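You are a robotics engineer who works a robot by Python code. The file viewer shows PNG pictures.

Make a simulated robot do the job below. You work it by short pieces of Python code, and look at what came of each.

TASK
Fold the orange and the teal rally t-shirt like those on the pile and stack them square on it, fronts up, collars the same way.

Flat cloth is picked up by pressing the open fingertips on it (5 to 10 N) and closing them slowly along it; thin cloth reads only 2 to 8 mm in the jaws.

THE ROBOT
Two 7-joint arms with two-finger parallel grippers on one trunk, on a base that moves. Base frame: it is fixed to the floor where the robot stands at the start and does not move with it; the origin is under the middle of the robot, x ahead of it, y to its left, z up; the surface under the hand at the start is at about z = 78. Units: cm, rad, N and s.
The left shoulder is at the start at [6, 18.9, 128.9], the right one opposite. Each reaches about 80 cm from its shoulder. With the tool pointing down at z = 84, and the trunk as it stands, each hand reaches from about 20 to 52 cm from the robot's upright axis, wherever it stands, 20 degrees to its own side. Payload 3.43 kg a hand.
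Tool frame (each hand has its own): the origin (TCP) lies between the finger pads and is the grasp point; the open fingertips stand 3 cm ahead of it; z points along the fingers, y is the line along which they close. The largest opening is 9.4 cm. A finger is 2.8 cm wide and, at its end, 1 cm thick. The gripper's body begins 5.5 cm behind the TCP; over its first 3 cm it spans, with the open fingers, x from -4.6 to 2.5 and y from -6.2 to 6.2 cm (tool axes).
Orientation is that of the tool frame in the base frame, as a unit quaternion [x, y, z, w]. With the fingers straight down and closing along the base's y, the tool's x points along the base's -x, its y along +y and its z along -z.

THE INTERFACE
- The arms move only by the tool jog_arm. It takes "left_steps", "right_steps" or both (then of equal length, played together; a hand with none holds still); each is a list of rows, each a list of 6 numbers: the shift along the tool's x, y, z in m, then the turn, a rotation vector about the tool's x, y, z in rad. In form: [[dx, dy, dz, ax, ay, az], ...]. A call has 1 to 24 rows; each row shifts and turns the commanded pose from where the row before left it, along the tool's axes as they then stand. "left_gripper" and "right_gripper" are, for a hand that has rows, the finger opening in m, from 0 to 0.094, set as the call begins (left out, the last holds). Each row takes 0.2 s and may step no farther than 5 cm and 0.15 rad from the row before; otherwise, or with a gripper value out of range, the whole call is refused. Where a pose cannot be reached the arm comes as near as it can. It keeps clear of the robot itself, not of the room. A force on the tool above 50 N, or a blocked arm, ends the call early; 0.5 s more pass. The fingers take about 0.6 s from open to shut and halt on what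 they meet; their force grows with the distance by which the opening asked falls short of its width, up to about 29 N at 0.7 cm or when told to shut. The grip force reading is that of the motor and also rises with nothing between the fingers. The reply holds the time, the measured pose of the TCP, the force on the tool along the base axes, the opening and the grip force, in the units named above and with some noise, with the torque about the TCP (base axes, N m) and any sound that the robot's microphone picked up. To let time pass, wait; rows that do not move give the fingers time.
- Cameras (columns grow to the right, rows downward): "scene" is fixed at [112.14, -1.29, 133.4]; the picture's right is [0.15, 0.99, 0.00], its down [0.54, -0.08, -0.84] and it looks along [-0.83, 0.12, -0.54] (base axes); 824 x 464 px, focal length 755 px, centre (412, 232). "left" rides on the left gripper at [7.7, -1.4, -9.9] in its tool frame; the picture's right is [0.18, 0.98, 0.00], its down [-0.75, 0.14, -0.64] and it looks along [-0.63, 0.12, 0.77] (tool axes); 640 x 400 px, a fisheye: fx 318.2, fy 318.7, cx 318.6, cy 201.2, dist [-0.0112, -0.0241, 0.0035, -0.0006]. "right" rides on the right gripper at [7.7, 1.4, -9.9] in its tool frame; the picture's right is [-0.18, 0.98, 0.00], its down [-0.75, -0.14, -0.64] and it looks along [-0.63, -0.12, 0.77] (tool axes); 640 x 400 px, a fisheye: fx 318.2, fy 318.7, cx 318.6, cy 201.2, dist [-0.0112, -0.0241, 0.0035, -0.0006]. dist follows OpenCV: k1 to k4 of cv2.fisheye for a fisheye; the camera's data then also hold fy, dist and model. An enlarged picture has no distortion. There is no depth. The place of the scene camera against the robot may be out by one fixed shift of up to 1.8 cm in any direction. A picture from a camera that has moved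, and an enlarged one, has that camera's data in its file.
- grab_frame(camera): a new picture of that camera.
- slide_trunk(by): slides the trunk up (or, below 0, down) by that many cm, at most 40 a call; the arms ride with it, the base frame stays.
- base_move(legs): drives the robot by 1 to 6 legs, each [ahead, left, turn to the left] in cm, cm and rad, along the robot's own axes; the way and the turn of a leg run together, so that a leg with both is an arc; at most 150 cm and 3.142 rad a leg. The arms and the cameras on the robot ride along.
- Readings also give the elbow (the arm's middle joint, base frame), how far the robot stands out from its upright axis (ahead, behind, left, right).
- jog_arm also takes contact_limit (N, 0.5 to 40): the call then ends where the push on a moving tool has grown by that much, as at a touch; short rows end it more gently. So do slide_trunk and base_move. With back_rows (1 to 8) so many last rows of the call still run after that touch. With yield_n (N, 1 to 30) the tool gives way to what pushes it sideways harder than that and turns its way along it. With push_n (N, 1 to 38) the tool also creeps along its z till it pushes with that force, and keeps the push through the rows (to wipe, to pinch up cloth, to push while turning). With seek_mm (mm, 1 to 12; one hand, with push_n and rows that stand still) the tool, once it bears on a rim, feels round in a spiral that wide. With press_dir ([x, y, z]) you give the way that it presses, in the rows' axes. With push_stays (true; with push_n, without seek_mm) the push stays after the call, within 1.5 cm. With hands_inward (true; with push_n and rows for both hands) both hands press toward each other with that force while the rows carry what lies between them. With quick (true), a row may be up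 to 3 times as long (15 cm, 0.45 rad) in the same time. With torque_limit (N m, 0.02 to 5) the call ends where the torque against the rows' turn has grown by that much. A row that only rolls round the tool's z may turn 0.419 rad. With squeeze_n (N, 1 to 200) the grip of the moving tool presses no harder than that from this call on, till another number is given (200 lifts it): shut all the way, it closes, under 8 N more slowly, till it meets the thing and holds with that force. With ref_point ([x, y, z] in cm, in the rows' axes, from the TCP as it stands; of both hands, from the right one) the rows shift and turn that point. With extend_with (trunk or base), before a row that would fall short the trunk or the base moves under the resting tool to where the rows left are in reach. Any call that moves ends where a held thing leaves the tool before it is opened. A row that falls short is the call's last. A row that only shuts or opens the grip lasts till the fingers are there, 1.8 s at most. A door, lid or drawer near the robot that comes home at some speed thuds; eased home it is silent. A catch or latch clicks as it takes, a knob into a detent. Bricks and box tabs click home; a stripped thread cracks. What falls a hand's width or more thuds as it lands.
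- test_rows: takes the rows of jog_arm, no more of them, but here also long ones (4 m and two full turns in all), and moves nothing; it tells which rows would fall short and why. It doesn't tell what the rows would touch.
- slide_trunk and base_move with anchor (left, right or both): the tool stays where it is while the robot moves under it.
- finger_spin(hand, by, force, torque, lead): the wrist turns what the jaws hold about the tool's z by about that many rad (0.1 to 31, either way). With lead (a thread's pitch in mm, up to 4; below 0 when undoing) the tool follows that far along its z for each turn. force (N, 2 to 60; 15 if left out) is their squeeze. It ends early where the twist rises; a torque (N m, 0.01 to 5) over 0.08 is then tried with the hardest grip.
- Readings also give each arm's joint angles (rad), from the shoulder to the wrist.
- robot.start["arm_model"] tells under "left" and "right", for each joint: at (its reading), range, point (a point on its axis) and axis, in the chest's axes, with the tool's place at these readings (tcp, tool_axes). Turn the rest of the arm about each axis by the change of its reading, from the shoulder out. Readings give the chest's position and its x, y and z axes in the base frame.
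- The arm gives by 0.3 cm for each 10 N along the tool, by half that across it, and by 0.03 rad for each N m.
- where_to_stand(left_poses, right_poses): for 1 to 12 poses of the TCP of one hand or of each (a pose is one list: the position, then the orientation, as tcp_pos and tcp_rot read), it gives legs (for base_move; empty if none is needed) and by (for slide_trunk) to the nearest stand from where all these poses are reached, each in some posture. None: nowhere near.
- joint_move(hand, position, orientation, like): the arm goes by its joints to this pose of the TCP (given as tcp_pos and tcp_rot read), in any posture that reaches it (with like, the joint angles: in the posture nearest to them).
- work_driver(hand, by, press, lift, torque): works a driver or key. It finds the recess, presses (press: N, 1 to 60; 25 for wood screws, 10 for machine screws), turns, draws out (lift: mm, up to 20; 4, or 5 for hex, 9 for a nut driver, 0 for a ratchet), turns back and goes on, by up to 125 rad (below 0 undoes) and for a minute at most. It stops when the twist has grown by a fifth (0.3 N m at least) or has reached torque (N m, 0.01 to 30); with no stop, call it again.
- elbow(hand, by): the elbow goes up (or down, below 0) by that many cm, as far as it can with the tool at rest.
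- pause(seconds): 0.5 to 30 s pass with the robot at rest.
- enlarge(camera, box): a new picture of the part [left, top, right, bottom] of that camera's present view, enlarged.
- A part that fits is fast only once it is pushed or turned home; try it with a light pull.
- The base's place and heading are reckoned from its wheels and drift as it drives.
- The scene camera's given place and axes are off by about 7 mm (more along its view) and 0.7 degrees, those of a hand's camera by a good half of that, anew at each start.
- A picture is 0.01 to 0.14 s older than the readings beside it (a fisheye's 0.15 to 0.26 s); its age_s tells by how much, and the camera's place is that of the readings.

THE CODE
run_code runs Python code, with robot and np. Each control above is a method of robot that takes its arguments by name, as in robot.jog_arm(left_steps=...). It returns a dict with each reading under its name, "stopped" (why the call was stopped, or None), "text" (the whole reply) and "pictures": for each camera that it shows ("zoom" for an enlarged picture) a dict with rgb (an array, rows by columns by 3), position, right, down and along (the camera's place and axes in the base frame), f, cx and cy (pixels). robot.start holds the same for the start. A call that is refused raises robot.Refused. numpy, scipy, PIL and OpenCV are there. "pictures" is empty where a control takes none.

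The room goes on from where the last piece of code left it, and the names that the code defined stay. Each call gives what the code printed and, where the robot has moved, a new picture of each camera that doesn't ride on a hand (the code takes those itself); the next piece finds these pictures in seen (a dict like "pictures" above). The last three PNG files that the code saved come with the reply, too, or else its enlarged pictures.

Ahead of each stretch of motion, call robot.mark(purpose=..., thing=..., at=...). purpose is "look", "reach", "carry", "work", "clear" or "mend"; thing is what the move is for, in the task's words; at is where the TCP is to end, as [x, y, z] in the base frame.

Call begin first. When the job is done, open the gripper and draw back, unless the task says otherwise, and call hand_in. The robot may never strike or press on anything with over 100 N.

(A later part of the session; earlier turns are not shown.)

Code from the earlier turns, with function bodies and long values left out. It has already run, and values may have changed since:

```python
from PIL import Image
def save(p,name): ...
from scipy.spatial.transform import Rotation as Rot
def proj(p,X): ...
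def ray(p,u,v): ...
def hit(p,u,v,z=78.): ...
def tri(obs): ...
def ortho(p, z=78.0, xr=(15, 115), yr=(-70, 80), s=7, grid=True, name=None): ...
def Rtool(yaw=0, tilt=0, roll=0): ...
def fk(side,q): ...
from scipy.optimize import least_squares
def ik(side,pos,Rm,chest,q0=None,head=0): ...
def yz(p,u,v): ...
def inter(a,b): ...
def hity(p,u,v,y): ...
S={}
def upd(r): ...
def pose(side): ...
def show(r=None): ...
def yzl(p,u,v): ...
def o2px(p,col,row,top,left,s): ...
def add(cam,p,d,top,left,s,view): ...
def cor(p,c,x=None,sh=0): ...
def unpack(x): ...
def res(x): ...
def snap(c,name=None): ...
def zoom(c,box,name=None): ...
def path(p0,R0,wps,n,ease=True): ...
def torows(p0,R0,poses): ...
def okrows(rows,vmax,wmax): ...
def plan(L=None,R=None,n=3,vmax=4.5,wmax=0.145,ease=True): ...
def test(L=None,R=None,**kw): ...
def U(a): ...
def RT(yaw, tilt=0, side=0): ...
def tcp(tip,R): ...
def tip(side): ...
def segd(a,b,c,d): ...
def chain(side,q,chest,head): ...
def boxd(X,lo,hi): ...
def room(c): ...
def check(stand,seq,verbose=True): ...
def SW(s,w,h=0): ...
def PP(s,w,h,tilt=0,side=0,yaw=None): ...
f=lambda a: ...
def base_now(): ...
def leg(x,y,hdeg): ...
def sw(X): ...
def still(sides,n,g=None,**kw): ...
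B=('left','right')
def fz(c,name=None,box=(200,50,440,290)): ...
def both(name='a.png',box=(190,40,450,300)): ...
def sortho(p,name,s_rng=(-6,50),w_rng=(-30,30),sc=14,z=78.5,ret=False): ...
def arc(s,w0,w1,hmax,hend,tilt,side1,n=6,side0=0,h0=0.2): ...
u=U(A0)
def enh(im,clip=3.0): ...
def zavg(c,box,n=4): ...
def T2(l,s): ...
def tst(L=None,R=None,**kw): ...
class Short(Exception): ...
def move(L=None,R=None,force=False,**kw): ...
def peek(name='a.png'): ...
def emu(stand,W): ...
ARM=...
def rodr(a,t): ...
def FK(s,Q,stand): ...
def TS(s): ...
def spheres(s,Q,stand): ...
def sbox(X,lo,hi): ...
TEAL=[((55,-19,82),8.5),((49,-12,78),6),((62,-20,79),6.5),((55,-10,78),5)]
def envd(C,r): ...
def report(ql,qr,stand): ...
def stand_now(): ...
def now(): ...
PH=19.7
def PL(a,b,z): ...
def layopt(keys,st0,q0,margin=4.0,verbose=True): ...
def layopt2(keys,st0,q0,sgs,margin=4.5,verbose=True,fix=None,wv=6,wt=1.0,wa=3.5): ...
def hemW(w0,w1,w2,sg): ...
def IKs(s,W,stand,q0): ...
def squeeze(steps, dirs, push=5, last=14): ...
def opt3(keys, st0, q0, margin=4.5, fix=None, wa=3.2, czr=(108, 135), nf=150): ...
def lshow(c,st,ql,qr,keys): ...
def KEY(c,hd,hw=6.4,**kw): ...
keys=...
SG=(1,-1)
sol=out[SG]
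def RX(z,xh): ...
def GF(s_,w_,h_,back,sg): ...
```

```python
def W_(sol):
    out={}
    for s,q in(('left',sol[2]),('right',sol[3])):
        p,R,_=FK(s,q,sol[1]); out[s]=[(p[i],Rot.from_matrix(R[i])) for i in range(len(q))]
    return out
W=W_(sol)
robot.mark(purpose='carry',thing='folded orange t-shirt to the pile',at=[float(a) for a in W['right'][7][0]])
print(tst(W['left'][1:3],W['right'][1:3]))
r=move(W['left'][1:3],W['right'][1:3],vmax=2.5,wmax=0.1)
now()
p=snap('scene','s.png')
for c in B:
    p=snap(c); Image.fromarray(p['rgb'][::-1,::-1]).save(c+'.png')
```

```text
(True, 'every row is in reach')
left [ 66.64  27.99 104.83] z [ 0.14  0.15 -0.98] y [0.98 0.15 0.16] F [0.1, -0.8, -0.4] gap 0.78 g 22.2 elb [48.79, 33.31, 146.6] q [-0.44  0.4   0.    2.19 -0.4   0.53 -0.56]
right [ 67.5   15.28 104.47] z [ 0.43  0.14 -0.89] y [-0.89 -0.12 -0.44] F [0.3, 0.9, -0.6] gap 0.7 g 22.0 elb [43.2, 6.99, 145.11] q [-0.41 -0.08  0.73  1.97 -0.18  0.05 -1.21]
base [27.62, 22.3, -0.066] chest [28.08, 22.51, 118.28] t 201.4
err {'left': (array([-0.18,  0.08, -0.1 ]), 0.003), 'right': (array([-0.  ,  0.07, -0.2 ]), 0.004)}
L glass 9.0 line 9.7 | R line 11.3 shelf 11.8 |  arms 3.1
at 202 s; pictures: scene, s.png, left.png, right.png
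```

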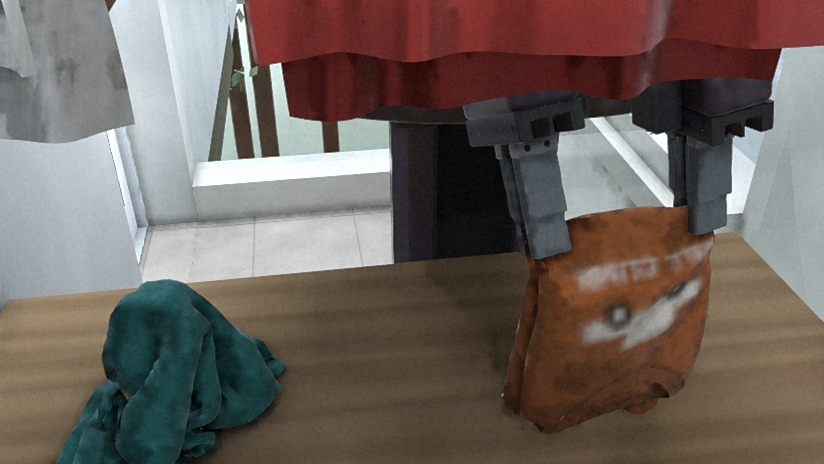

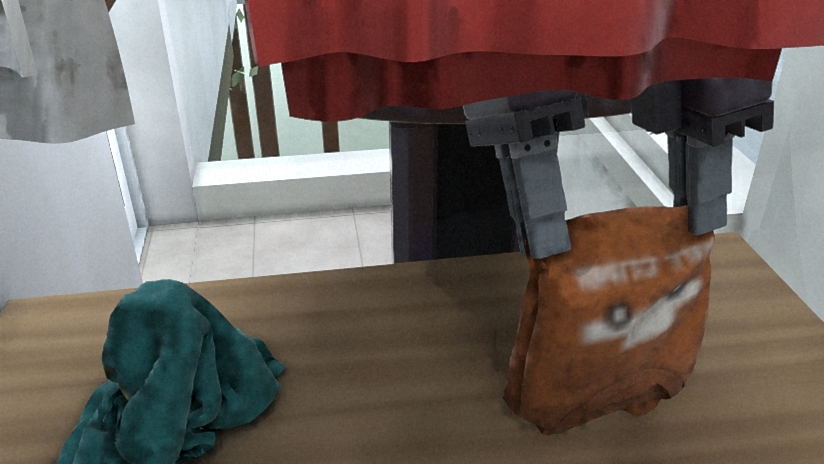

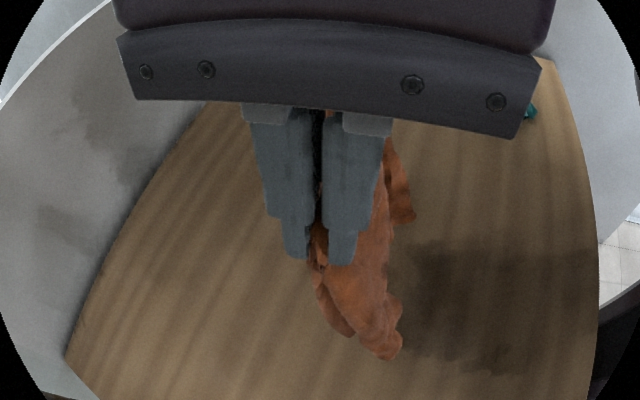

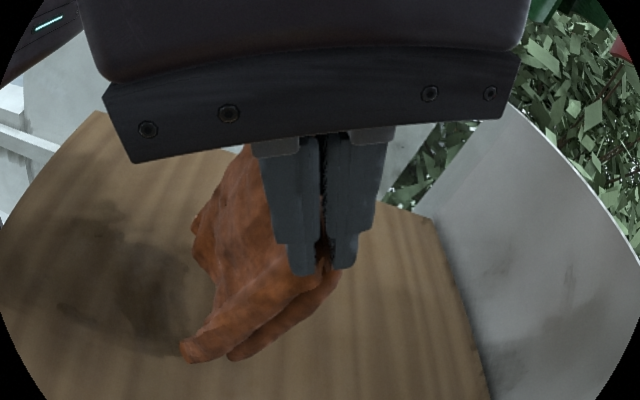

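```python
Zs=zoom('scene',(470,180,760,460),'s.png')
ZL=zoom('left',(170,10,450,290)); ZR=zoom('right',(230,10,510,290))
Image.fromarray(np.hstack([ZL['rgb'][::-1,::-1],ZR['rgb'][::-1,::-1]])).save('a.png')
print(Zs['rgb'].shape,ZL['rgb'].shape)
print(tip('left'),tip('right'))
```

```text
(464, 824, 3) (640, 640, 3)
[ 67.05311704  28.4380307  101.89255165] [ 68.77867859  15.70770562 101.79006549]
at 202 s; pictures: s.png, a.png
```

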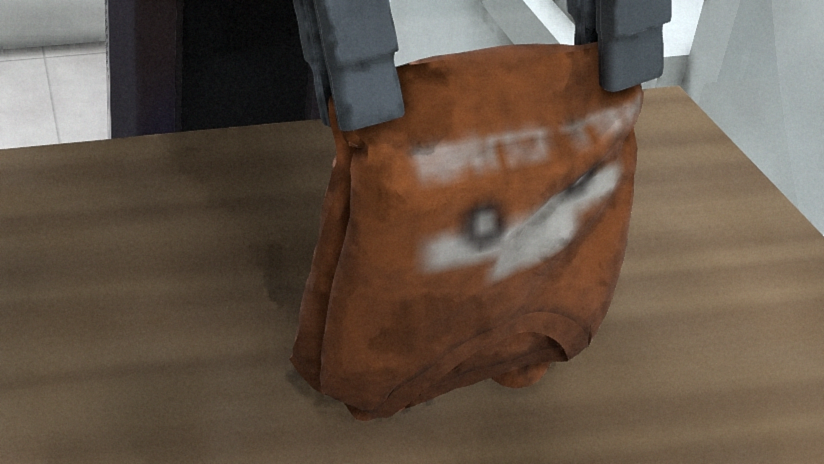

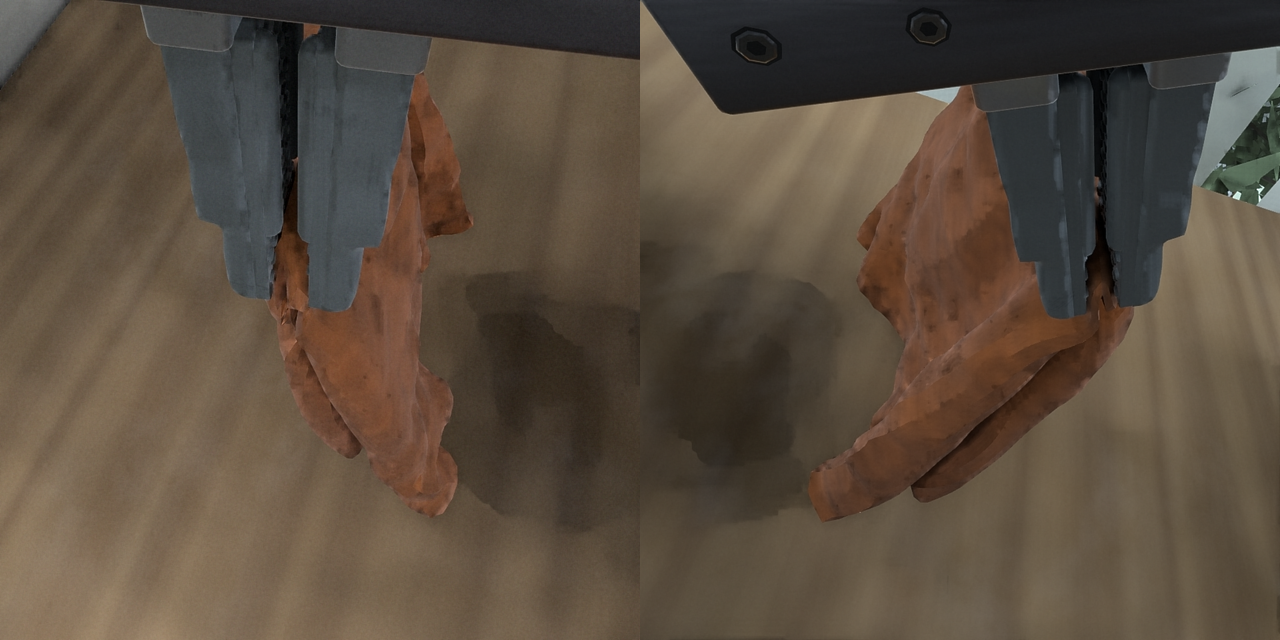

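```python
def rr(x,y): return (639-x,639-y)
for nm,o in dict(hemR=[(Zs,293,358),(ZR,*rr(178,516))],colR=[(Zs,325,398),(ZR,*rr(283,500))],colL=[(Zs,590,345),(ZL,*rr(350,456))],hemL=[(Zs,520,385),(ZL,*rr(435,515))],hemL2=[(Zs,545,375),(ZL,*rr(435,515))],
  hemL3=[(ZR,*rr(220,238)),(ZL,*rr(435,515))],hemR2=[(ZR,*rr(178,516)),(ZL,*rr(470,228))],low=[(Zs,362,419),(ZR,*rr(260,432))]).items():
    X,e=tri(o); print(nm,X.round(1),np.round(e,2))
# plane intersections
n_=U(7); c_=(tip('left')+tip('right'))/2
def hp(p,u_,v_,off=0):
    d=ray(p,u_,v_); o=np.array(p['position']); return o+d*((c_+off*n_-o)@n_)/(d@n_)
for nm,px in dict(top=(500,48),colR=(325,398),low=(362,419),colL=(590,345),neck=(510,335),tipR=(395,410),tipL=(570,360),edgeL=(635,180),edgeR=(340,280),cornerL=(641,95),cornerR=(335,140)).items(): print(nm,hp(Zs,*px,0.5).round(1))
```

```text
hemR [64.2 14.7 83.4] [0.1 0.1]
colR [68.3 15.3 84.5] [0.14 0.14]
colL [66.9 30.5 84.4] [0.14 0.14]
hemL [62.2 30.6 76.2] [0.79 0.79]
hemL2 [62.6 31.2 77.6] [0.2 0.2]
hemL3 [62.3 31.6 81.8] [0.38 0.38]
hemR2 [64.  15.3 81.7] [0.2 0.2]
low [67.  18.6 81.6] [0.89 0.89]
top [ 68.5  21.5 105. ]
colR [69.3 14.8 85.6]
low [69.  17.  83.4]
colL [67.4 30.  85. ]
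neck [68.1 24.9 87.2]
tipR [68.8 18.8 83.5]
tipL [67.6 29.  84.2]
edgeL [67.4 30.2 96. ]
edgeR [69.3 14.9 93.4]
cornerL [ 67.5  29.4 101.1]
cornerR [ 69.4  14.  101.7]
at 202 s; pictures: none, as the robot has not moved
```

```python
import time
for s in B: print(ARM[s]['P'][0],ARM[s]['P'][3],ARM[s]['rng'].round(2).tolist())
def opt4(keys,st0,q0,margin=4.0,fix=None,wa=3.0,czr=(104,135),nf=120,wt=3):
    n=len(keys); V=np.array([k['V'] for k in keys]); Uh=np.cross(V,[0,0,1.]); mid=np.array([(k['L']+k['R'])/2 for k in keys])
    wv=np.array([k.get('wv',6) for k in keys]); hang=np.array([k.get('hang',1) for k in keys])
    def un(x): return (x[:4] if fix is None else np.array(fix,float)),x[4:4+7*n].reshape(n,7),x[4+7*n:].reshape(n,7)
    def f(x):
        st,ql,qr=un(x); out=[]; CC={}
        for s,q,j,sg in(('left',ql,'L',SG[0]),('right',qr,'R',SG[1])):
            C,r_,p,R=spheres(s,q,st); CC[s]=(C,r_)
            out.append(4*(p+3*R[:,:,2]-np.array([k[j] for k in keys])).ravel())
            out.append(wv*np.einsum('ni,ni->n',R[:,:,1],V))
            out.append(2.0*(1-sg*np.einsum('ni,ni->n',R[:,:,0],V)))
            out.append(wt*np.einsum('ni,ni->n',R[:,:,2],V))
            out.append(0.7*(1+R[:,2,2]))
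            for kk,d in envd(C,r_).items(): out.append(1.5*np.maximum((2 if kk=='table' else margin)-d.min(1),0))
            D=C[:,3:14]-mid[:,None]; X=np.stack([np.einsum('nki,ni->nk',D,Uh),np.einsum('nki,ni->nk',D,V),D[...,2]],-1)
            out.append(hang*np.maximum(0.3-(sbox(X,[-1.8,-8.5,-22],[1.8,8.5,-0.5])-r_[3:14]).min(1),0))
            out.append(1.2*np.diff(q,axis=0).ravel()); out.append(0.5*(q[:,2]-0.5)); out.append(0.2*q[:,4])
        d=(np.linalg.norm(CC['left'][0][:,:,None]-CC['right'][0][:,None],axis=3)-CC['left'][1][:,None]-CC['right'][1][None]).reshape(n,-1).min(1)
        out.append(1.5*np.maximum(wa-d,0))
        h=np.radians(st[2]); out.append([3*max(st[1]+23*abs(np.sin(h))+19.5*np.cos(h)-43.5,0),3*max(st[0]-11*np.cos(h)+10*abs(np.sin(h))-30,0),0.02*(st[3]-118)])
        return np.concatenate(out)
    lo=np.r_[5,-15,-60,czr[0],np.tile(ARM['left']['rng'][:,0]+[.25,.2,.2,.2,.5,.2,.3],n),np.tile(ARM['right']['rng'][:,0]+[.25,.2,.2,.2,.5,.2,.3],n)]
    hi=np.r_[42,25,30,czr[1],np.tile(ARM['left']['rng'][:,1]-[.25,.2,.2,.2,.5,.08,.3],n),np.tile(ARM['right']['rng'][:,1]-[.25,.2,.2,.2,.5,.08,.3],n)]
    qa=[np.tile(q,n) if np.ndim(q)==1 else np.ravel(q) for q in q0]
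    x0=np.clip(np.r_[st0,qa[0],qa[1]],lo+1e-3,hi-1e-3)
    s_=least_squares(f,x0,bounds=(lo,hi),x_scale=np.r_[10,10,20,10,np.ones(14*n)],max_nfev=nf)
    return (s_.cost,)+un(s_.x)
def lshow2(c,st,ql,qr,keys):
    print('cost',round(c,1),'stand',np.round(st,1)); report(ql,qr,st)
    for s,q in(('left',ql),('right',qr)):
        p,R,pts=FK(s,q,st)
        for i in range(len(q)):
            z=R[i][:,2]; V=keys[i]['V']; Uh=np.cross(V,[0,0,1.])
            print(s[0],'e%.1f twist %.0f pitch %.0f'%(np.linalg.norm(p[i]+3*z-keys[i][s[0].upper()]),np.degrees(np.arcsin(z@V)),np.degrees(np.arctan2(z@Uh,-z[2]))),'y.v %.2f'%(R[i][:,1]@V),q[i].round(1),'elb',pts[i,3].round(0))
k2=[KEY(PL(24,0,101),PH),KEY(PL(13,0,96),PH),KEY(PL(2,0,85),PH,hang=0)]
t0=time.time()
res=[]
for st0 in [(27,22,-4,118),(38,18,-10,110),(38,14,-25,108),(38,22,0,108)]:
    s_=opt4(k2,st0,(sol[2][[4,5,7]],sol[3][[4,5,7]])); res.append(s_); lshow2(*s_,k2)
print(time.time()-t0)
```

```text
[ 5.81 18.78 -9.53] [28.22 27.35 19.4 ] [[-2.25, 2.25], [-0.31, 2.71], [-0.45, 1.66], [0.03, 2.57], [-2.86, 2.86], [-2.01, 0.96], [-3.0, 3.0]]
[  5.81 -18.99  -9.57] [ 23.73 -10.15  23.31] [[-2.25, 2.25], [-0.31, 2.71], [-0.45, 1.66], [0.03, 2.57], [-2.86, 2.86], [-2.01, 0.96], [-3.0, 3.0]]
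cost 32.6 stand [ 28.2  22.5  -4.1 118.4]
L line 6.1 glass 9.0 | R shelf 3.7 line 4.9 |  arms 2.7
L glass 9.0 table 11.7 | R shelf 3.2 line 5.5 |  arms 2.2
L table 1.8 teal2 6.5 | R shelf 2.8 poleR 6.5 |  arms 2.2
l e0.1 twist -56 pitch 58 y.v 0.00 [-0.6  1.6  0.1  0.3 -0.7 -0.1 -0.4] elb [ 60.  22. 114.]
l e0.1 twist -73 pitch 45 y.v -0.02 [-0.6  1.4  0.2  0.7 -0.5 -0.6 -0.5] elb [ 59.  20. 117.]
l e0.1 twist -71 pitch 22 y.v -0.12 [-0.8  1.6  0.3  0.7 -0.4 -0.7 -0.6] elb [ 55.  18. 111.]
r e0.0 twist -46 pitch 73 y.v -0.01 [ 0.2  1.2  0.3  0.9  0.3 -0.6 -2. ] elb [ 62.  -5. 124.]
r e0.1 twist -53 pitch 36 y.v 0.23 [ 0.2  0.9  0.5  1.1  0.9 -0.6 -2.6] elb [ 60.  -5. 128.]
r e0.1 twist -55 pitch 11 y.v 0.35 [ 0.3  1.   0.7  1.1  1.  -0.7 -2.7] elb [ 60.  -7. 122.]
cost 29.0 stand [ 29.5  23.2  -2.2 114.1]
L line 5.2 glass 8.1 | R shelf 3.8 line 3.9 |  arms 2.9
L line 7.5 glass 8.1 | R shelf 3.2 line 5.1 |  arms 2.2
L table 2.8 glass 8.1 | R shelf 3.3 poleR 6.4 |  arms 2.1
l e0.0 twist -55 pitch 54 y.v 0.04 [-0.6  1.4  0.1  0.4 -1.7 -0.   0.7] elb [ 61.  22. 115.]
l e0.1 twist -63 pitch 13 y.v -0.00 [-0.7  1.3  0.2  0.8 -1.3 -0.4  0.8] elb [ 60.  21. 119.]
l e0.1 twist -64 pitch -20 y.v -0.08 [-0.7  1.5  0.2  0.7 -1.2 -0.6  1. ] elb [ 58.  20. 111.]
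r e0.0 twist -44 pitch 69 y.v -0.04 [ 0.3  0.9  0.4  1.   0.3 -0.6 -2.1] elb [ 62.  -5. 124.]
r e0.1 twist -51 pitch 34 y.v 0.21 [ 0.3  0.7  0.6  1.2  0.9 -0.5 -2.7] elb [ 60.  -5. 128.]
r e0.1 twist -54 pitch 16 y.v 0.34 [ 0.4  0.7  1.   1.   0.9 -0.6 -2.6] elb [ 58.  -6. 121.]
cost 38.1 stand [ 31.6  20.9  -8.4 106.5]
L line 5.3 table 9.8 | R shelf 3.9 back 6.4 |  arms 3.1
L table 8.4 glass 11.1 | R shelf 3.2 table 9.8 |  arms 2.0
L table 1.8 teal2 5.8 | R shelf 2.7 poleR 6.5 |  arms 2.2
l e0.0 twist -76 pitch 64 y.v -0.20 [-0.4  0.9  0.6  0.6 -0.8 -0.6 -2.6] elb [ 64.  23. 115.]
l e0.1 twist -69 pitch 128 y.v 0.05 [-0.6  1.1  0.5  1.  -0.2 -1.2 -1.9] elb [ 61.  18. 111.]
l e0.1 twist -76 pitch 61 y.v -0.04 [-0.8  1.   0.5  1.1 -0.1 -1.  -1.2] elb [ 57.  14. 111.]
r e0.0 twist -46 pitch 88 y.v -0.02 [ 0.1  0.8  0.4  1.2  0.3 -0.8 -1.8] elb [ 62.  -6. 120.]
r e0.1 twist -54 pitch 53 y.v 0.13 [ 0.1  0.5  0.8  1.2  0.7 -0.6 -2.3] elb [ 57.  -5. 123.]
r e0.1 twist -56 pitch 12 y.v 0.33 [ 0.2  0.7  0.6  1.5  1.  -0.7 -2.7] elb [ 59.  -7. 121.]
cost 31.6 stand [ 30.2  24.   -0.  113.4]
L line 6.7 glass 7.0 | R line 3.9 shelf 3.9 |  arms 3.1
L glass 7.0 table 11.4 | R shelf 3.4 line 5.8 |  arms 2.2
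L table 1.9 teal2 6.5 | R shelf 3.2 poleR 6.5 |  arms 2.1
l e0.0 twist -57 pitch 59 y.v 0.02 [-0.7  1.5  0.1  0.3 -1.2 -0.   0.1] elb [ 60.  23. 112.]
l e0.1 twist -73 pitch 33 y.v -0.03 [-0.7  1.3  0.3  0.7 -0.7 -0.5 -0.1] elb [ 59.  22. 116.]
l e0.1 twist -70 pitch 20 y.v -0.11 [-0.9  1.4  0.3  0.8 -0.3 -0.6 -0.5] elb [ 55.  19. 111.]
r e0.0 twist -44 pitch 71 y.v -0.02 [ 0.3  0.9  0.3  1.2  0.2 -0.6 -2. ] elb [ 63.  -5. 125.]
r e0.1 twist -53 pitch 39 y.v 0.25 [ 0.4  0.7  0.5  1.3  0.7 -0.6 -2.3] elb [ 61.  -4. 128.]
r e0.1 twist -55 pitch 9 y.v 0.37 [ 0.4  0.8  0.7  1.3  0.9 -0.7 -2.6] elb [ 61.  -6. 122.]
3.648742437362671
at 202 s; pictures: none, as the robot has not moved
```

```python
rng=np.random.default_rng(1); res=[]
t0=time.time()
for it in range(40):
    st0=(rng.uniform(22,38),rng.uniform(0,20),rng.uniform(-25,10),rng.uniform(108,112))
    ql0=np.array([rng.uniform(-.8,0),rng.uniform(.5,1.8),rng.uniform(0,1),rng.uniform(.4,1.2),rng.uniform(-1.5,0),rng.uniform(-.8,.3),rng.uniform(-1,1)])
    qr0=np.array([rng.uniform(-.6,.4),rng.uniform(1,2.5),rng.uniform(-.3,1.2),rng.uniform(.5,1.5),rng.uniform(-1,1.5),rng.uniform(-.8,.5),rng.uniform(-2.5,0)])
    s_=opt4(k2,st0,(ql0,qr0),czr=(108,135),nf=80); res.append(s_)
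    if time.time()-t0>45: break
res.sort(key=lambda a:a[0]); print([(round(a[0],1),a[1].round(0).tolist()) for a in res])
lshow2(*res[0],k2)
```

```text
[(np.float64(16.6), [24.0, 20.0, -10.0, 110.0]), (np.float64(16.7), [24.0, 20.0, -11.0, 108.0]), (np.float64(19.2), [27.0, 23.0, -4.0, 108.0]), (np.float64(19.5), [24.0, 21.0, -8.0, 112.0]), (np.float64(20.2), [23.0, 21.0, -10.0, 108.0]), (np.float64(22.1), [25.0, 20.0, -11.0, 115.0]), (np.float64(23.8), [25.0, 21.0, -8.0, 110.0]), (np.float64(26.3), [32.0, 24.0, -1.0, 117.0]), (np.float64(26.8), [22.0, 20.0, -10.0, 109.0]), (np.float64(30.3), [30.0, 21.0, -7.0, 123.0]), (np.float64(34.1), [25.0, 21.0, -8.0, 109.0]), (np.float64(34.7), [24.0, 21.0, -10.0, 111.0]), (np.float64(34.8), [31.0, 20.0, -10.0, 118.0]), (np.float64(36.8), [26.0, 19.0, -13.0, 108.0]), (np.float64(37.9), [28.0, 21.0, -10.0, 116.0]), (np.float64(38.3), [35.0, 21.0, -7.0, 120.0]), (np.float64(40.8), [29.0, 20.0, -10.0, 121.0]), (np.float64(47.3), [30.0, 19.0, -13.0, 124.0]), (np.float64(48.1), [28.0, 17.0, -21.0, 119.0]), (np.float64(48.4), [29.0, 21.0, -9.0, 111.0]), (np.float64(51.3), [36.0, 21.0, -6.0, 120.0]), (np.float64(51.6), [27.0, 22.0, -5.0, 111.0]), (np.float64(52.4), [30.0, 18.0, -17.0, 117.0]), (np.float64(57.8), [23.0, 19.0, -13.0, 113.0]), (np.float64(57.9), [28.0, 22.0, -6.0, 115.0]), (np.float64(58.1), [28.0, 20.0, -8.0, 115.0]), (np.float64(62.2), [30.0, 17.0, -8.0, 117.0]), (np.float64(65.2), [25.0, 18.0, -6.0, 111.0]), (np.float64(65.6), [27.0, 18.0, -18.0, 112.0]), (np.float64(67.9), [28.0, 17.0, -23.0, 121.0]), (np.float64(68.8), [30.0, 16.0, -27.0, 115.0]), (np.float64(78.1), [37.0, 9.0, 30.0, 122.0]), (np.float64(93.2), [34.0, 15.0, 6.0, 112.0]), (np.float64(98.7), [22.0, 20.0, -12.0, 109.0]), (np.float64(113.5), [28.0, 17.0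, -21.0, 122.0]), (np.float64(113.8), [33.0, 14.0, 11.0, 118.0]), (np.float64(130.8), [26.0, 19.0, -19.0, 117.0]), (np.float64(160.3), [34.0, 16.0, -28.0, 120.0]), (np.float64(161.7), [21.0, 19.0, -16.0, 108.0]), (np.float64(361.9), [36.0, 12.0, -0.0, 129.0])]
cost 16.6 stand [ 24.4  20.4  -9.9 110.1]
L line 10.2 back 10.8 | R shelf 3.9 wall 4.1 |  arms 8.2
L teal0 10.6 glass 11.9 | R shelf 3.6 line 3.6 |  arms 2.3
L teal2 3.8 teal0 4.0 | R shelf 3.4 poleR 6.4 |  arms 2.8
l e0.0 twist -41 pitch 84 y.v 0.04 [-0.6  1.4  0.1  0.5  0.9 -0.5 -2.2] elb [ 57.  17. 111.]
l e0.1 twist -37 pitch 82 y.v 0.04 [-0.8  1.3  0.3  0.7  1.  -0.8 -2.1] elb [ 52.  13. 112.]
l e0.0 twist -41 pitch 41 y.v 0.00 [-0.8  1.1  0.4  0.9  1.2 -0.4 -1.8] elb [ 50.  12. 115.]
r e0.0 twist -15 pitch 96 y.v -0.02 [ 0.3  1.5  0.2  0.2 -0.9 -0.7 -0.8] elb [ 55. -12. 105.]
r e0.0 twist -49 pitch 19 y.v 0.07 [ 0.   1.   0.5  0.5 -1.   0.7 -1.2] elb [ 56.  -5. 118.]
r e0.0 twist -45 pitch -10 y.v 0.02 [ 0.1  1.1  0.5  0.6 -1.   0.9 -1.5] elb [ 56.  -6. 114.]
at 202 s; pictures: none, as the robot has not moved
```

```python
for s_ in res[1:6]: lshow2(*s_,k2)
```

```text
cost 16.7 stand [ 23.8  20.  -11.2 108. ]
L line 10.4 back 10.8 | R shelf 4.0 wall 4.0 |  arms 7.3
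L teal0 10.8 table 11.3 | R line 3.6 shelf 3.7 |  arms 2.3
L teal2 3.8 teal0 4.0 | R shelf 3.2 poleR 6.4 |  arms 2.7
l e0.0 twist -36 pitch 86 y.v 0.02 [-0.6  1.5 -0.   0.5  1.  -0.5 -2.4] elb [ 56.  15. 109.]
l e0.1 twist -36 pitch 80 y.v 0.03 [-0.7  1.2  0.3  0.8  1.  -0.8 -2.2] elb [ 51.  12. 113.]
l e0.0 twist -42 pitch 41 y.v 0.02 [-0.8  1.1  0.3  1.   1.1 -0.4 -1.7] elb [ 50.  12. 115.]
r e0.0 twist -15 pitch 94 y.v -0.02 [ 0.2  1.5  0.1  0.4 -0.9 -0.6 -0.7] elb [ 55. -13. 106.]
r e0.0 twist -49 pitch 17 y.v 0.08 [-0.   1.1  0.2  0.6 -1.   0.8 -1.3] elb [ 56.  -5. 116.]
r e0.0 twist -46 pitch -9 y.v 0.02 [ 0.   1.1  0.4  0.7 -1.   0.9 -1.5] elb [ 55.  -7. 114.]
cost 19.2 stand [ 26.7  22.6  -3.7 108. ]
L glass 8.8 line 9.2 | R shelf 3.5 line 3.7 |  arms 2.9
L glass 8.8 line 11.2 | R shelf 3.3 wall 7.6 |  arms 2.8
L teal2 4.0 teal0 4.1 | R shelf 3.8 poleR 6.2 |  arms 3.3
l e0.0 twist -47 pitch 76 y.v -0.01 [-0.7  1.5 -0.   0.3 -1.6  0.2  0.3] elb [ 57.  20. 107.]
l e0.0 twist -46 pitch 50 y.v -0.03 [-0.8  1.1  0.4  0.5 -1.3  0.3  0.3] elb [ 53.  18. 114.]
l e0.0 twist -36 pitch 39 y.v 0.00 [-1.   1.2  0.4  0.5 -1.   0.5  0.4] elb [ 49.  14. 110.]
r e0.0 twist -41 pitch 58 y.v -0.03 [ 0.2  0.8  0.8  0.2 -0.9  0.2 -1.1] elb [ 57.  -4. 115.]
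r e0.0 twist -43 pitch 75 y.v 0.03 [ 0.4  0.5  1.3  0.5 -0.  -0.5 -1.7] elb [ 51.  -6. 116.]
r e0.0 twist -40 pitch -9 y.v 0.01 [ 0.3  0.8  0.9  0.5 -0.9  0.8 -1.7] elb [ 56.  -6. 115.]
cost 19.5 stand [ 24.1  21.   -8.1 111.6]
L line 9.4 back 10.6 | R shelf 3.9 line 3.9 |  arms 3.0
L glass 11.0 line 13.3 | R shelf 3.6 line 3.6 |  arms 2.3
L teal2 5.9 teal0 6.0 | R shelf 3.5 poleR 6.4 |  arms 2.9
l e0.0 twist -53 pitch 75 y.v 0.02 [-0.5  1.5  0.   0.5  0.2 -0.2 -1.6] elb [ 58.  19. 112.]
l e0.1 twist -54 pitch 61 y.v 0.04 [-0.7  1.1  0.4  0.8  0.3 -0.4 -1.4] elb [ 54.  17. 117.]
l e0.0 twist -48 pitch 26 y.v 0.01 [-0.8  1.2  0.3  0.8  0.4 -0.1 -1. ] elb [ 51.  14. 115.]
r e0.0 twist -43 pitch 57 y.v -0.01 [ 0.1  1.2  0.4  0.3 -1.1  0.3 -0.9] elb [ 57.  -5. 114.]
r e0.0 twist -49 pitch 20 y.v 0.04 [ 0.1  1.   0.5  0.5 -1.   0.7 -1.2] elb [ 56.  -5. 119.]
r e0.0 twist -44 pitch -11 y.v 0.02 [ 0.1  1.1  0.5  0.6 -1.   0.9 -1.6] elb [ 56.  -6. 115.]
cost 20.2 stand [ 22.8  20.5  -9.7 108. ]
L line 7.8 back 10.7 | R shelf 3.9 poleR 6.2 |  arms 6.1
L line 10.7 table 11.4 | R line 3.5 shelf 3.6 |  arms 2.2
L teal2 6.1 teal0 6.2 | R shelf 3.2 poleR 6.4 |  arms 2.8
l e0.0 twist -44 pitch 70 y.v 0.01 [-0.5  1.5 -0.   0.3 -1.1  0.2 -0.1] elb [ 57.  18. 108.]
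l e0.1 twist -54 pitch 44 y.v 0.03 [-0.6  0.9  0.6  0.5 -0.8 -0.   0. ] elb [ 53.  19. 115.]
l e0.0 twist -47 pitch 25 y.v 0.03 [-0.7  1.   0.6  0.6 -0.7  0.   0.2] elb [ 50.  16. 113.]
r e0.0 twist -28 pitch 99 y.v -0.02 [ 0.2  1.5  0.1  0.5 -0.3 -0.6 -1.2] elb [ 55. -10. 107.]
r e0.0 twist -49 pitch 18 y.v 0.01 [ 0.   1.2 -0.   0.7 -0.9  0.7 -1.4] elb [ 56.  -5. 117.]
r e0.1 twist -44 pitch -10 y.v 0.01 [ 0.1  1.2  0.2  0.8 -1.   0.9 -1.6] elb [ 55.  -7. 114.]
cost 22.1 stand [ 24.7  20.1 -10.9 114.8]
L line 5.3 back 10.4 | R shelf 3.7 line 3.9 |  arms 2.8
L line 10.2 glass 12.4 | R shelf 3.5 line 3.6 |  arms 2.2
L table 6.0 teal2 6.9 | R shelf 3.2 poleR 6.4 |  arms 2.7
l e0.0 twist -56 pitch 57 y.v 0.03 [-0.4  1.4  0.   0.7 -0.6 -0.2 -0.5] elb [ 60.  20. 118.]
l e0.1 twist -61 pitch 38 y.v 0.01 [-0.5  1.2  0.1  1.1 -0.5 -0.4 -0.4] elb [ 58.  18. 122.]
l e0.0 twist -51 pitch 18 y.v 0.03 [-0.7  1.3  0.1  1.1 -0.3 -0.3 -0.1] elb [ 54.  13. 118.]
r e0.0 twist -44 pitch 57 y.v -0.02 [ 0.   1.3  0.3  0.2 -1.2  0.3 -0.7] elb [ 57.  -6. 115.]
r e0.0 twist -50 pitch 19 y.v 0.03 [-0.   1.1  0.5  0.5 -1.1  0.7 -1.1] elb [ 56.  -5. 120.]
r e0.1 twist -46 pitch -8 y.v 0.04 [ 0.   1.2  0.6  0.4 -1.1  0.9 -1.5] elb [ 55.  -7. 114.]
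at 202 s; pictures: none, as the robot has not moved
```

```python
st=list(stand_now()); st[3]=109.5
k3=[KEY(c_,7),KEY([82,5,104.5],14),KEY(PL(24,0,104.5),PH),KEY(PL(24,0,100.5),PH),KEY(PL(17,0,98.5),PH),KEY(PL(9,0,93.5),PH,hang=0.3),KEY(PL(2,0,85),PH,hang=0)]
ql,E1=IKs('left',[pose('left')],st,S['left_joint angles']); qr,E2=IKs('right',[pose('right')],st,S['right_joint angles']); print(ql.round(2),qr.round(2),E1,E2); report(ql,qr,st)
out=[]
for j in (0,2,3):
    a=res[j]; QL=np.array([ql[0],(ql[0]+a[2][0])/2,a[2][0],a[2][0],(a[2][0]+a[2][1])/2,a[2][1],a[2][2]]); QR=np.array([qr[0],(qr[0]+a[3][0])/2,a[3][0],a[3][0],(a[3][0]+a[3][1])/2,a[3][1],a[3][2]])
    s_=opt4(k3,st,(QL,QR),fix=st,nf=100); out.append(s_); lshow2(*s_,k3)
```

```text
[[-0.44  0.27 -0.11  2.14 -0.27  0.81 -0.72]] [[-0.41 -0.2   0.57  1.96 -0.02  0.34 -1.37]] [np.float64(0.0)] [np.float64(0.0)]
L glass 9.0 line 9.6 | R line 11.3 shelf 12.4 |  arms 3.1
cost 36.0 stand [ 28.1  22.5  -4.  109.5]
L line 8.4 glass 9.0 | R line 12.2 shelf 12.4 |  arms 9.1
L line 3.3 glass 9.0 | R shelf 3.8 line 4.0 |  arms 10.7
L line 5.2 glass 9.0 | R shelf 3.9 wall 4.3 |  arms 9.2
L glass 9.0 line 10.3 | R shelf 3.9 wall 4.0 |  arms 8.7
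L glass 9.0 teal0 11.4 | R line 3.5 shelf 3.6 |  arms 2.4
L glass 9.0 teal0 9.6 | R line 3.8 shelf 3.9 |  arms 2.8
L teal2 3.9 teal0 4.0 | R shelf 3.9 poleR 6.2 |  arms 3.0
l e0.0 twist -20 pitch -2 y.v -0.02 [-0.1  0.1  0.1  2.1  0.5  0.8 -1.7] elb [ 45.  39. 140.]
l e0.1 twist -51 pitch 15 y.v 0.15 [-0.3  0.4  0.2  1.8  1.5  0.6 -2.2] elb [ 52.  35. 136.]
l e0.0 twist -44 pitch 73 y.v 0.02 [-0.7  1.3 -0.1  0.6  1.3 -0.3 -2.5] elb [ 58.  19. 115.]
l e0.0 twist -40 pitch 82 y.v 0.01 [-0.7  1.6 -0.1  0.4  1.2 -0.5 -2.6] elb [ 58.  18. 108.]
l e0.1 twist -35 pitch 96 y.v 0.02 [-0.9  1.6  0.1  0.3  1.  -0.8 -2.5] elb [ 54.  16. 105.]
l e0.0 twist -31 pitch 68 y.v 0.01 [-1.   1.4  0.1  0.5  1.6 -0.8 -2.6] elb [ 50.  13. 110.]
l e0.0 twist -33 pitch 39 y.v 0.01 [-1.   1.3  0.1  0.6  2.  -0.5 -2.6] elb [ 50.  13. 112.]
r e0.0 twist 3 pitch 31 y.v -0.01 [-0.5 -0.1  0.4  2.1 -0.4  0.2 -1. ] elb [ 38.   5. 140.]
r e0.0 twist -5 pitch 59 y.v 0.06 [ 0.2  0.1  0.4  2.  -0.7 -0.5 -1.2] elb [ 46.   0. 137.]
r e0.0 twist -14 pitch 115 y.v -0.01 [ 0.4  1.4  0.4  0.3 -0.6 -1.1 -0.9] elb [ 59. -11. 106.]
r e0.0 twist -14 pitch 105 y.v 0.00 [ 0.4  1.3  0.5  0.2 -0.7 -1.  -0.9] elb [ 58. -11. 106.]
r e0.0 twist -48 pitch 39 y.v -0.02 [ 0.2  0.6  1.   0.5 -1.3  0.4 -0.8] elb [ 56.  -4. 120.]
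r e0.0 twist -46 pitch 2 y.v 0.04 [ 0.2  0.7  0.8  0.6 -1.   0.8 -1.5] elb [ 58.  -4. 120.]
r e0.0 twist -39 pitch -14 y.v 0.01 [ 0.3  0.8  0.8  0.5 -0.9  0.9 -1.7] elb [ 58.  -6. 116.]
cost 45.2 stand [ 28.1  22.5  -4.  109.5]
L glass 9.0 table 12.8 | R line 11.1 shelf 12.4 |  arms 2.9
L line 3.8 glass 9.0 | R line 3.5 shelf 3.7 |  arms 3.0
L line 7.1 glass 9.0 | R line 2.4 shelf 2.9 |  arms 1.9
L glass 9.0 line 10.0 | R shelf 3.4 line 3.7 |  arms 2.5
L line 8.9 glass 9.0 | R shelf 3.5 poleR 6.5 |  arms 2.8
L glass 9.0 line 11.7 | R shelf 2.9 wall 7.2 |  arms 2.6
L teal2 3.8 teal0 3.9 | R shelf 3.7 poleR 6.2 |  arms 2.9
l e0.0 twist 4 pitch 28 y.v 0.01 [-0.6 -0.   0.2  2.2 -0.8  0.5 -0.1] elb [ 40.  37. 141.]
l e0.0 twist -9 pitch 46 y.v -0.01 [-0.7  0.4  0.2  1.7 -1.2  0.6  0.3] elb [ 48.  27. 136.]
l e0.1 twist -40 pitch 87 y.v 0.01 [-0.7  1.5  0.1  0.3 -2.   0.5  0.5] elb [ 57.  18. 109.]
l e0.1 twist -41 pitch 79 y.v -0.01 [-0.7  1.5  0.1  0.2 -1.8  0.4  0.4] elb [ 57.  18. 107.]
l e0.0 twist -37 pitch 58 y.v -0.01 [-0.8  1.2  0.2  0.5 -1.3  0.5  0.3] elb [ 55.  17. 114.]
l e0.1 twist -47 pitch 35 y.v -0.10 [-0.8  1.   0.4  0.7 -1.1  0.1  0.3] elb [ 54.  18. 118.]
l e0.0 twist -33 pitch 40 y.v -0.01 [-1.   1.3  0.3  0.5 -1.1  0.5  0.4] elb [ 49.  13. 110.]
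r e0.0 twist 5 pitch 25 y.v 0.00 [-0.4 -0.1  0.4  2.  -0.   0.4 -1.4] elb [ 39.   5. 140.]
r e0.1 twist -9 pitch 56 y.v 0.01 [ 0.1  0.   0.6  1.8 -0.6 -0.4 -1.2] elb [ 45.   1. 136.]
r e0.1 twist -42 pitch 65 y.v -0.08 [ 0.2  0.7  1.   0.2 -1.7  0.1 -0.3] elb [ 57.  -4. 117.]
r e0.0 twist -41 pitch 57 y.v -0.00 [ 0.2  0.8  0.9  0.2 -1.1  0.2 -0.8] elb [ 58.  -4. 116.]
r e0.0 twist -39 pitch 87 y.v 0.01 [ 0.4  0.6  1.4  0.3 -0.2 -0.6 -1.5] elb [ 53.  -6. 114.]
r e0.0 twist -46 pitch 72 y.v 0.02 [ 0.4  0.4  1.5  0.6 -0.  -0.7 -1.8] elb [ 50.  -6. 117.]
r e0.0 twist -38 pitch -8 y.v 0.00 [ 0.3  0.7  1.1  0.3 -0.8  0.8 -1.8] elb [ 56.  -6. 115.]
cost 45.9 stand [ 28.1  22.5  -4.  109.5]
L line 8.3 glass 9.0 | R shelf 12.4 table 12.8 |  arms 5.9
L line 2.8 glass 9.0 | R line 3.2 shelf 10.2 |  arms 3.7
L line 7.9 glass 9.0 | R line 3.4 shelf 3.8 |  arms 2.6
L glass 9.0 line 10.7 | R shelf 3.9 line 3.9 |  arms 3.1
L glass 9.0 table 12.8 | R shelf 3.5 line 3.6 |  arms 2.5
L glass 9.0 teal2 11.7 | R line 3.8 shelf 3.8 |  arms 2.7
L teal2 4.3 teal0 4.5 | R shelf 3.9 poleR 6.3 |  arms 4.0
l e0.0 twist -14 pitch 0 y.v -0.01 [-0.1  0.2  0.1  2.1  0.3  0.8 -1.5] elb [ 45.  39. 140.]
l e0.1 twist -45 pitch 16 y.v 0.28 [-0.3  0.4  0.2  1.7  1.3  0.5 -1.7] elb [ 51.  34. 136.]
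l e0.1 twist -50 pitch 93 y.v 0.02 [-0.7  1.3  0.1  0.6  0.4 -0.5 -2. ] elb [ 59.  20. 112.]
l e0.0 twist -47 pitch 83 y.v 0.01 [-0.7  1.4  0.1  0.5  0.7 -0.4 -2.1] elb [ 58.  19. 111.]
l e0.1 twist -45 pitch 92 y.v 0.06 [-0.8  1.3  0.2  0.7  0.7 -0.8 -2. ] elb [ 55.  17. 111.]
l e0.0 twist -44 pitch 62 y.v 0.02 [-0.9  1.1  0.3  0.8  1.1 -0.6 -2. ] elb [ 52.  15. 116.]
l e0.0 twist -44 pitch 38 y.v 0.01 [-1.   1.2  0.3  0.9  1.3 -0.3 -1.9] elb [ 51.  14. 114.]
r e0.0 twist -9 pitch 32 y.v 0.00 [-0.6 -0.1  0.5  2.1 -1.   0.5 -0.2] elb [ 39.   7. 139.]
r e0.1 twist -36 pitch 46 y.v -0.13 [-0.2  0.1  0.5  1.8 -1.8  0.6  0. ] elb [ 47.   6. 136.]
r e0.0 twist -45 pitch 69 y.v -0.05 [ 0.2  0.7  0.9  0.4 -2.2  0.3  0.4] elb [ 57.  -4. 118.]
r e0.0 twist -43 pitch 58 y.v -0.00 [ 0.2  0.8  0.8  0.5 -1.8  0.2 -0.1] elb [ 58.  -4. 118.]
r e0.0 twist -48 pitch 41 y.v -0.01 [ 0.2  0.6  0.9  0.7 -1.5  0.3 -0.6] elb [ 56.  -4. 122.]
r e0.0 twist -47 pitch 3 y.v 0.04 [ 0.2  0.7  0.7  0.7 -1.1  0.7 -1.4] elb [ 58.  -4. 121.]
r e0.0 twist -40 pitch -16 y.v 0.02 [ 0.3  0.9  0.7  0.7 -1.   0.9 -1.7] elb [ 59.  -6. 116.]
at 202 s; pictures: none, as the robot has not moved
```

```python
q0={'left':[-0.01,1.17,0.08,1.83,-0.03,0.59,-1.56],'right':[-0.61,1.02,0.54,1.19,0.4,0.86,-1.28]}
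stn=stand_now()
for s in B:
    p0,R0,_=FK(s,np.array(q0[s]),stn)
    P=path(p0[0],Rot.from_matrix(R0[0]),W[s][1:3],17)
    Q,E=IKs(s,P,stn,q0[s]); print(s,Q[-1].round(2),np.round(S[s+'_joint angles'],2),max(E))
print(robot.test_rows(**{s+'_steps':torows(*pose(s),path(*pose(s),W[s][3:8],24)) for s in B})['text'])
```

```text
left [-0.44  0.44 -0.04  2.2  -0.4   0.53 -0.56] [-0.44  0.4   0.    2.19 -0.4   0.53 -0.56] 0.0
right [-0.41 -0.06  0.72  1.97 -0.18  0.04 -1.21] [-0.41 -0.08  0.73  1.97 -0.18  0.05 -1.21] 0.0
left hand would fall short: row 6, 7, 8, 9, 14 (row 6: the arm would meet the other arm; short by 1.7 cm and 0.052 rad; another posture of the arm reaches the last pose; with extend_with the robot looks for a place from which the rows are in reach)
at 202 s; pictures: scene
```

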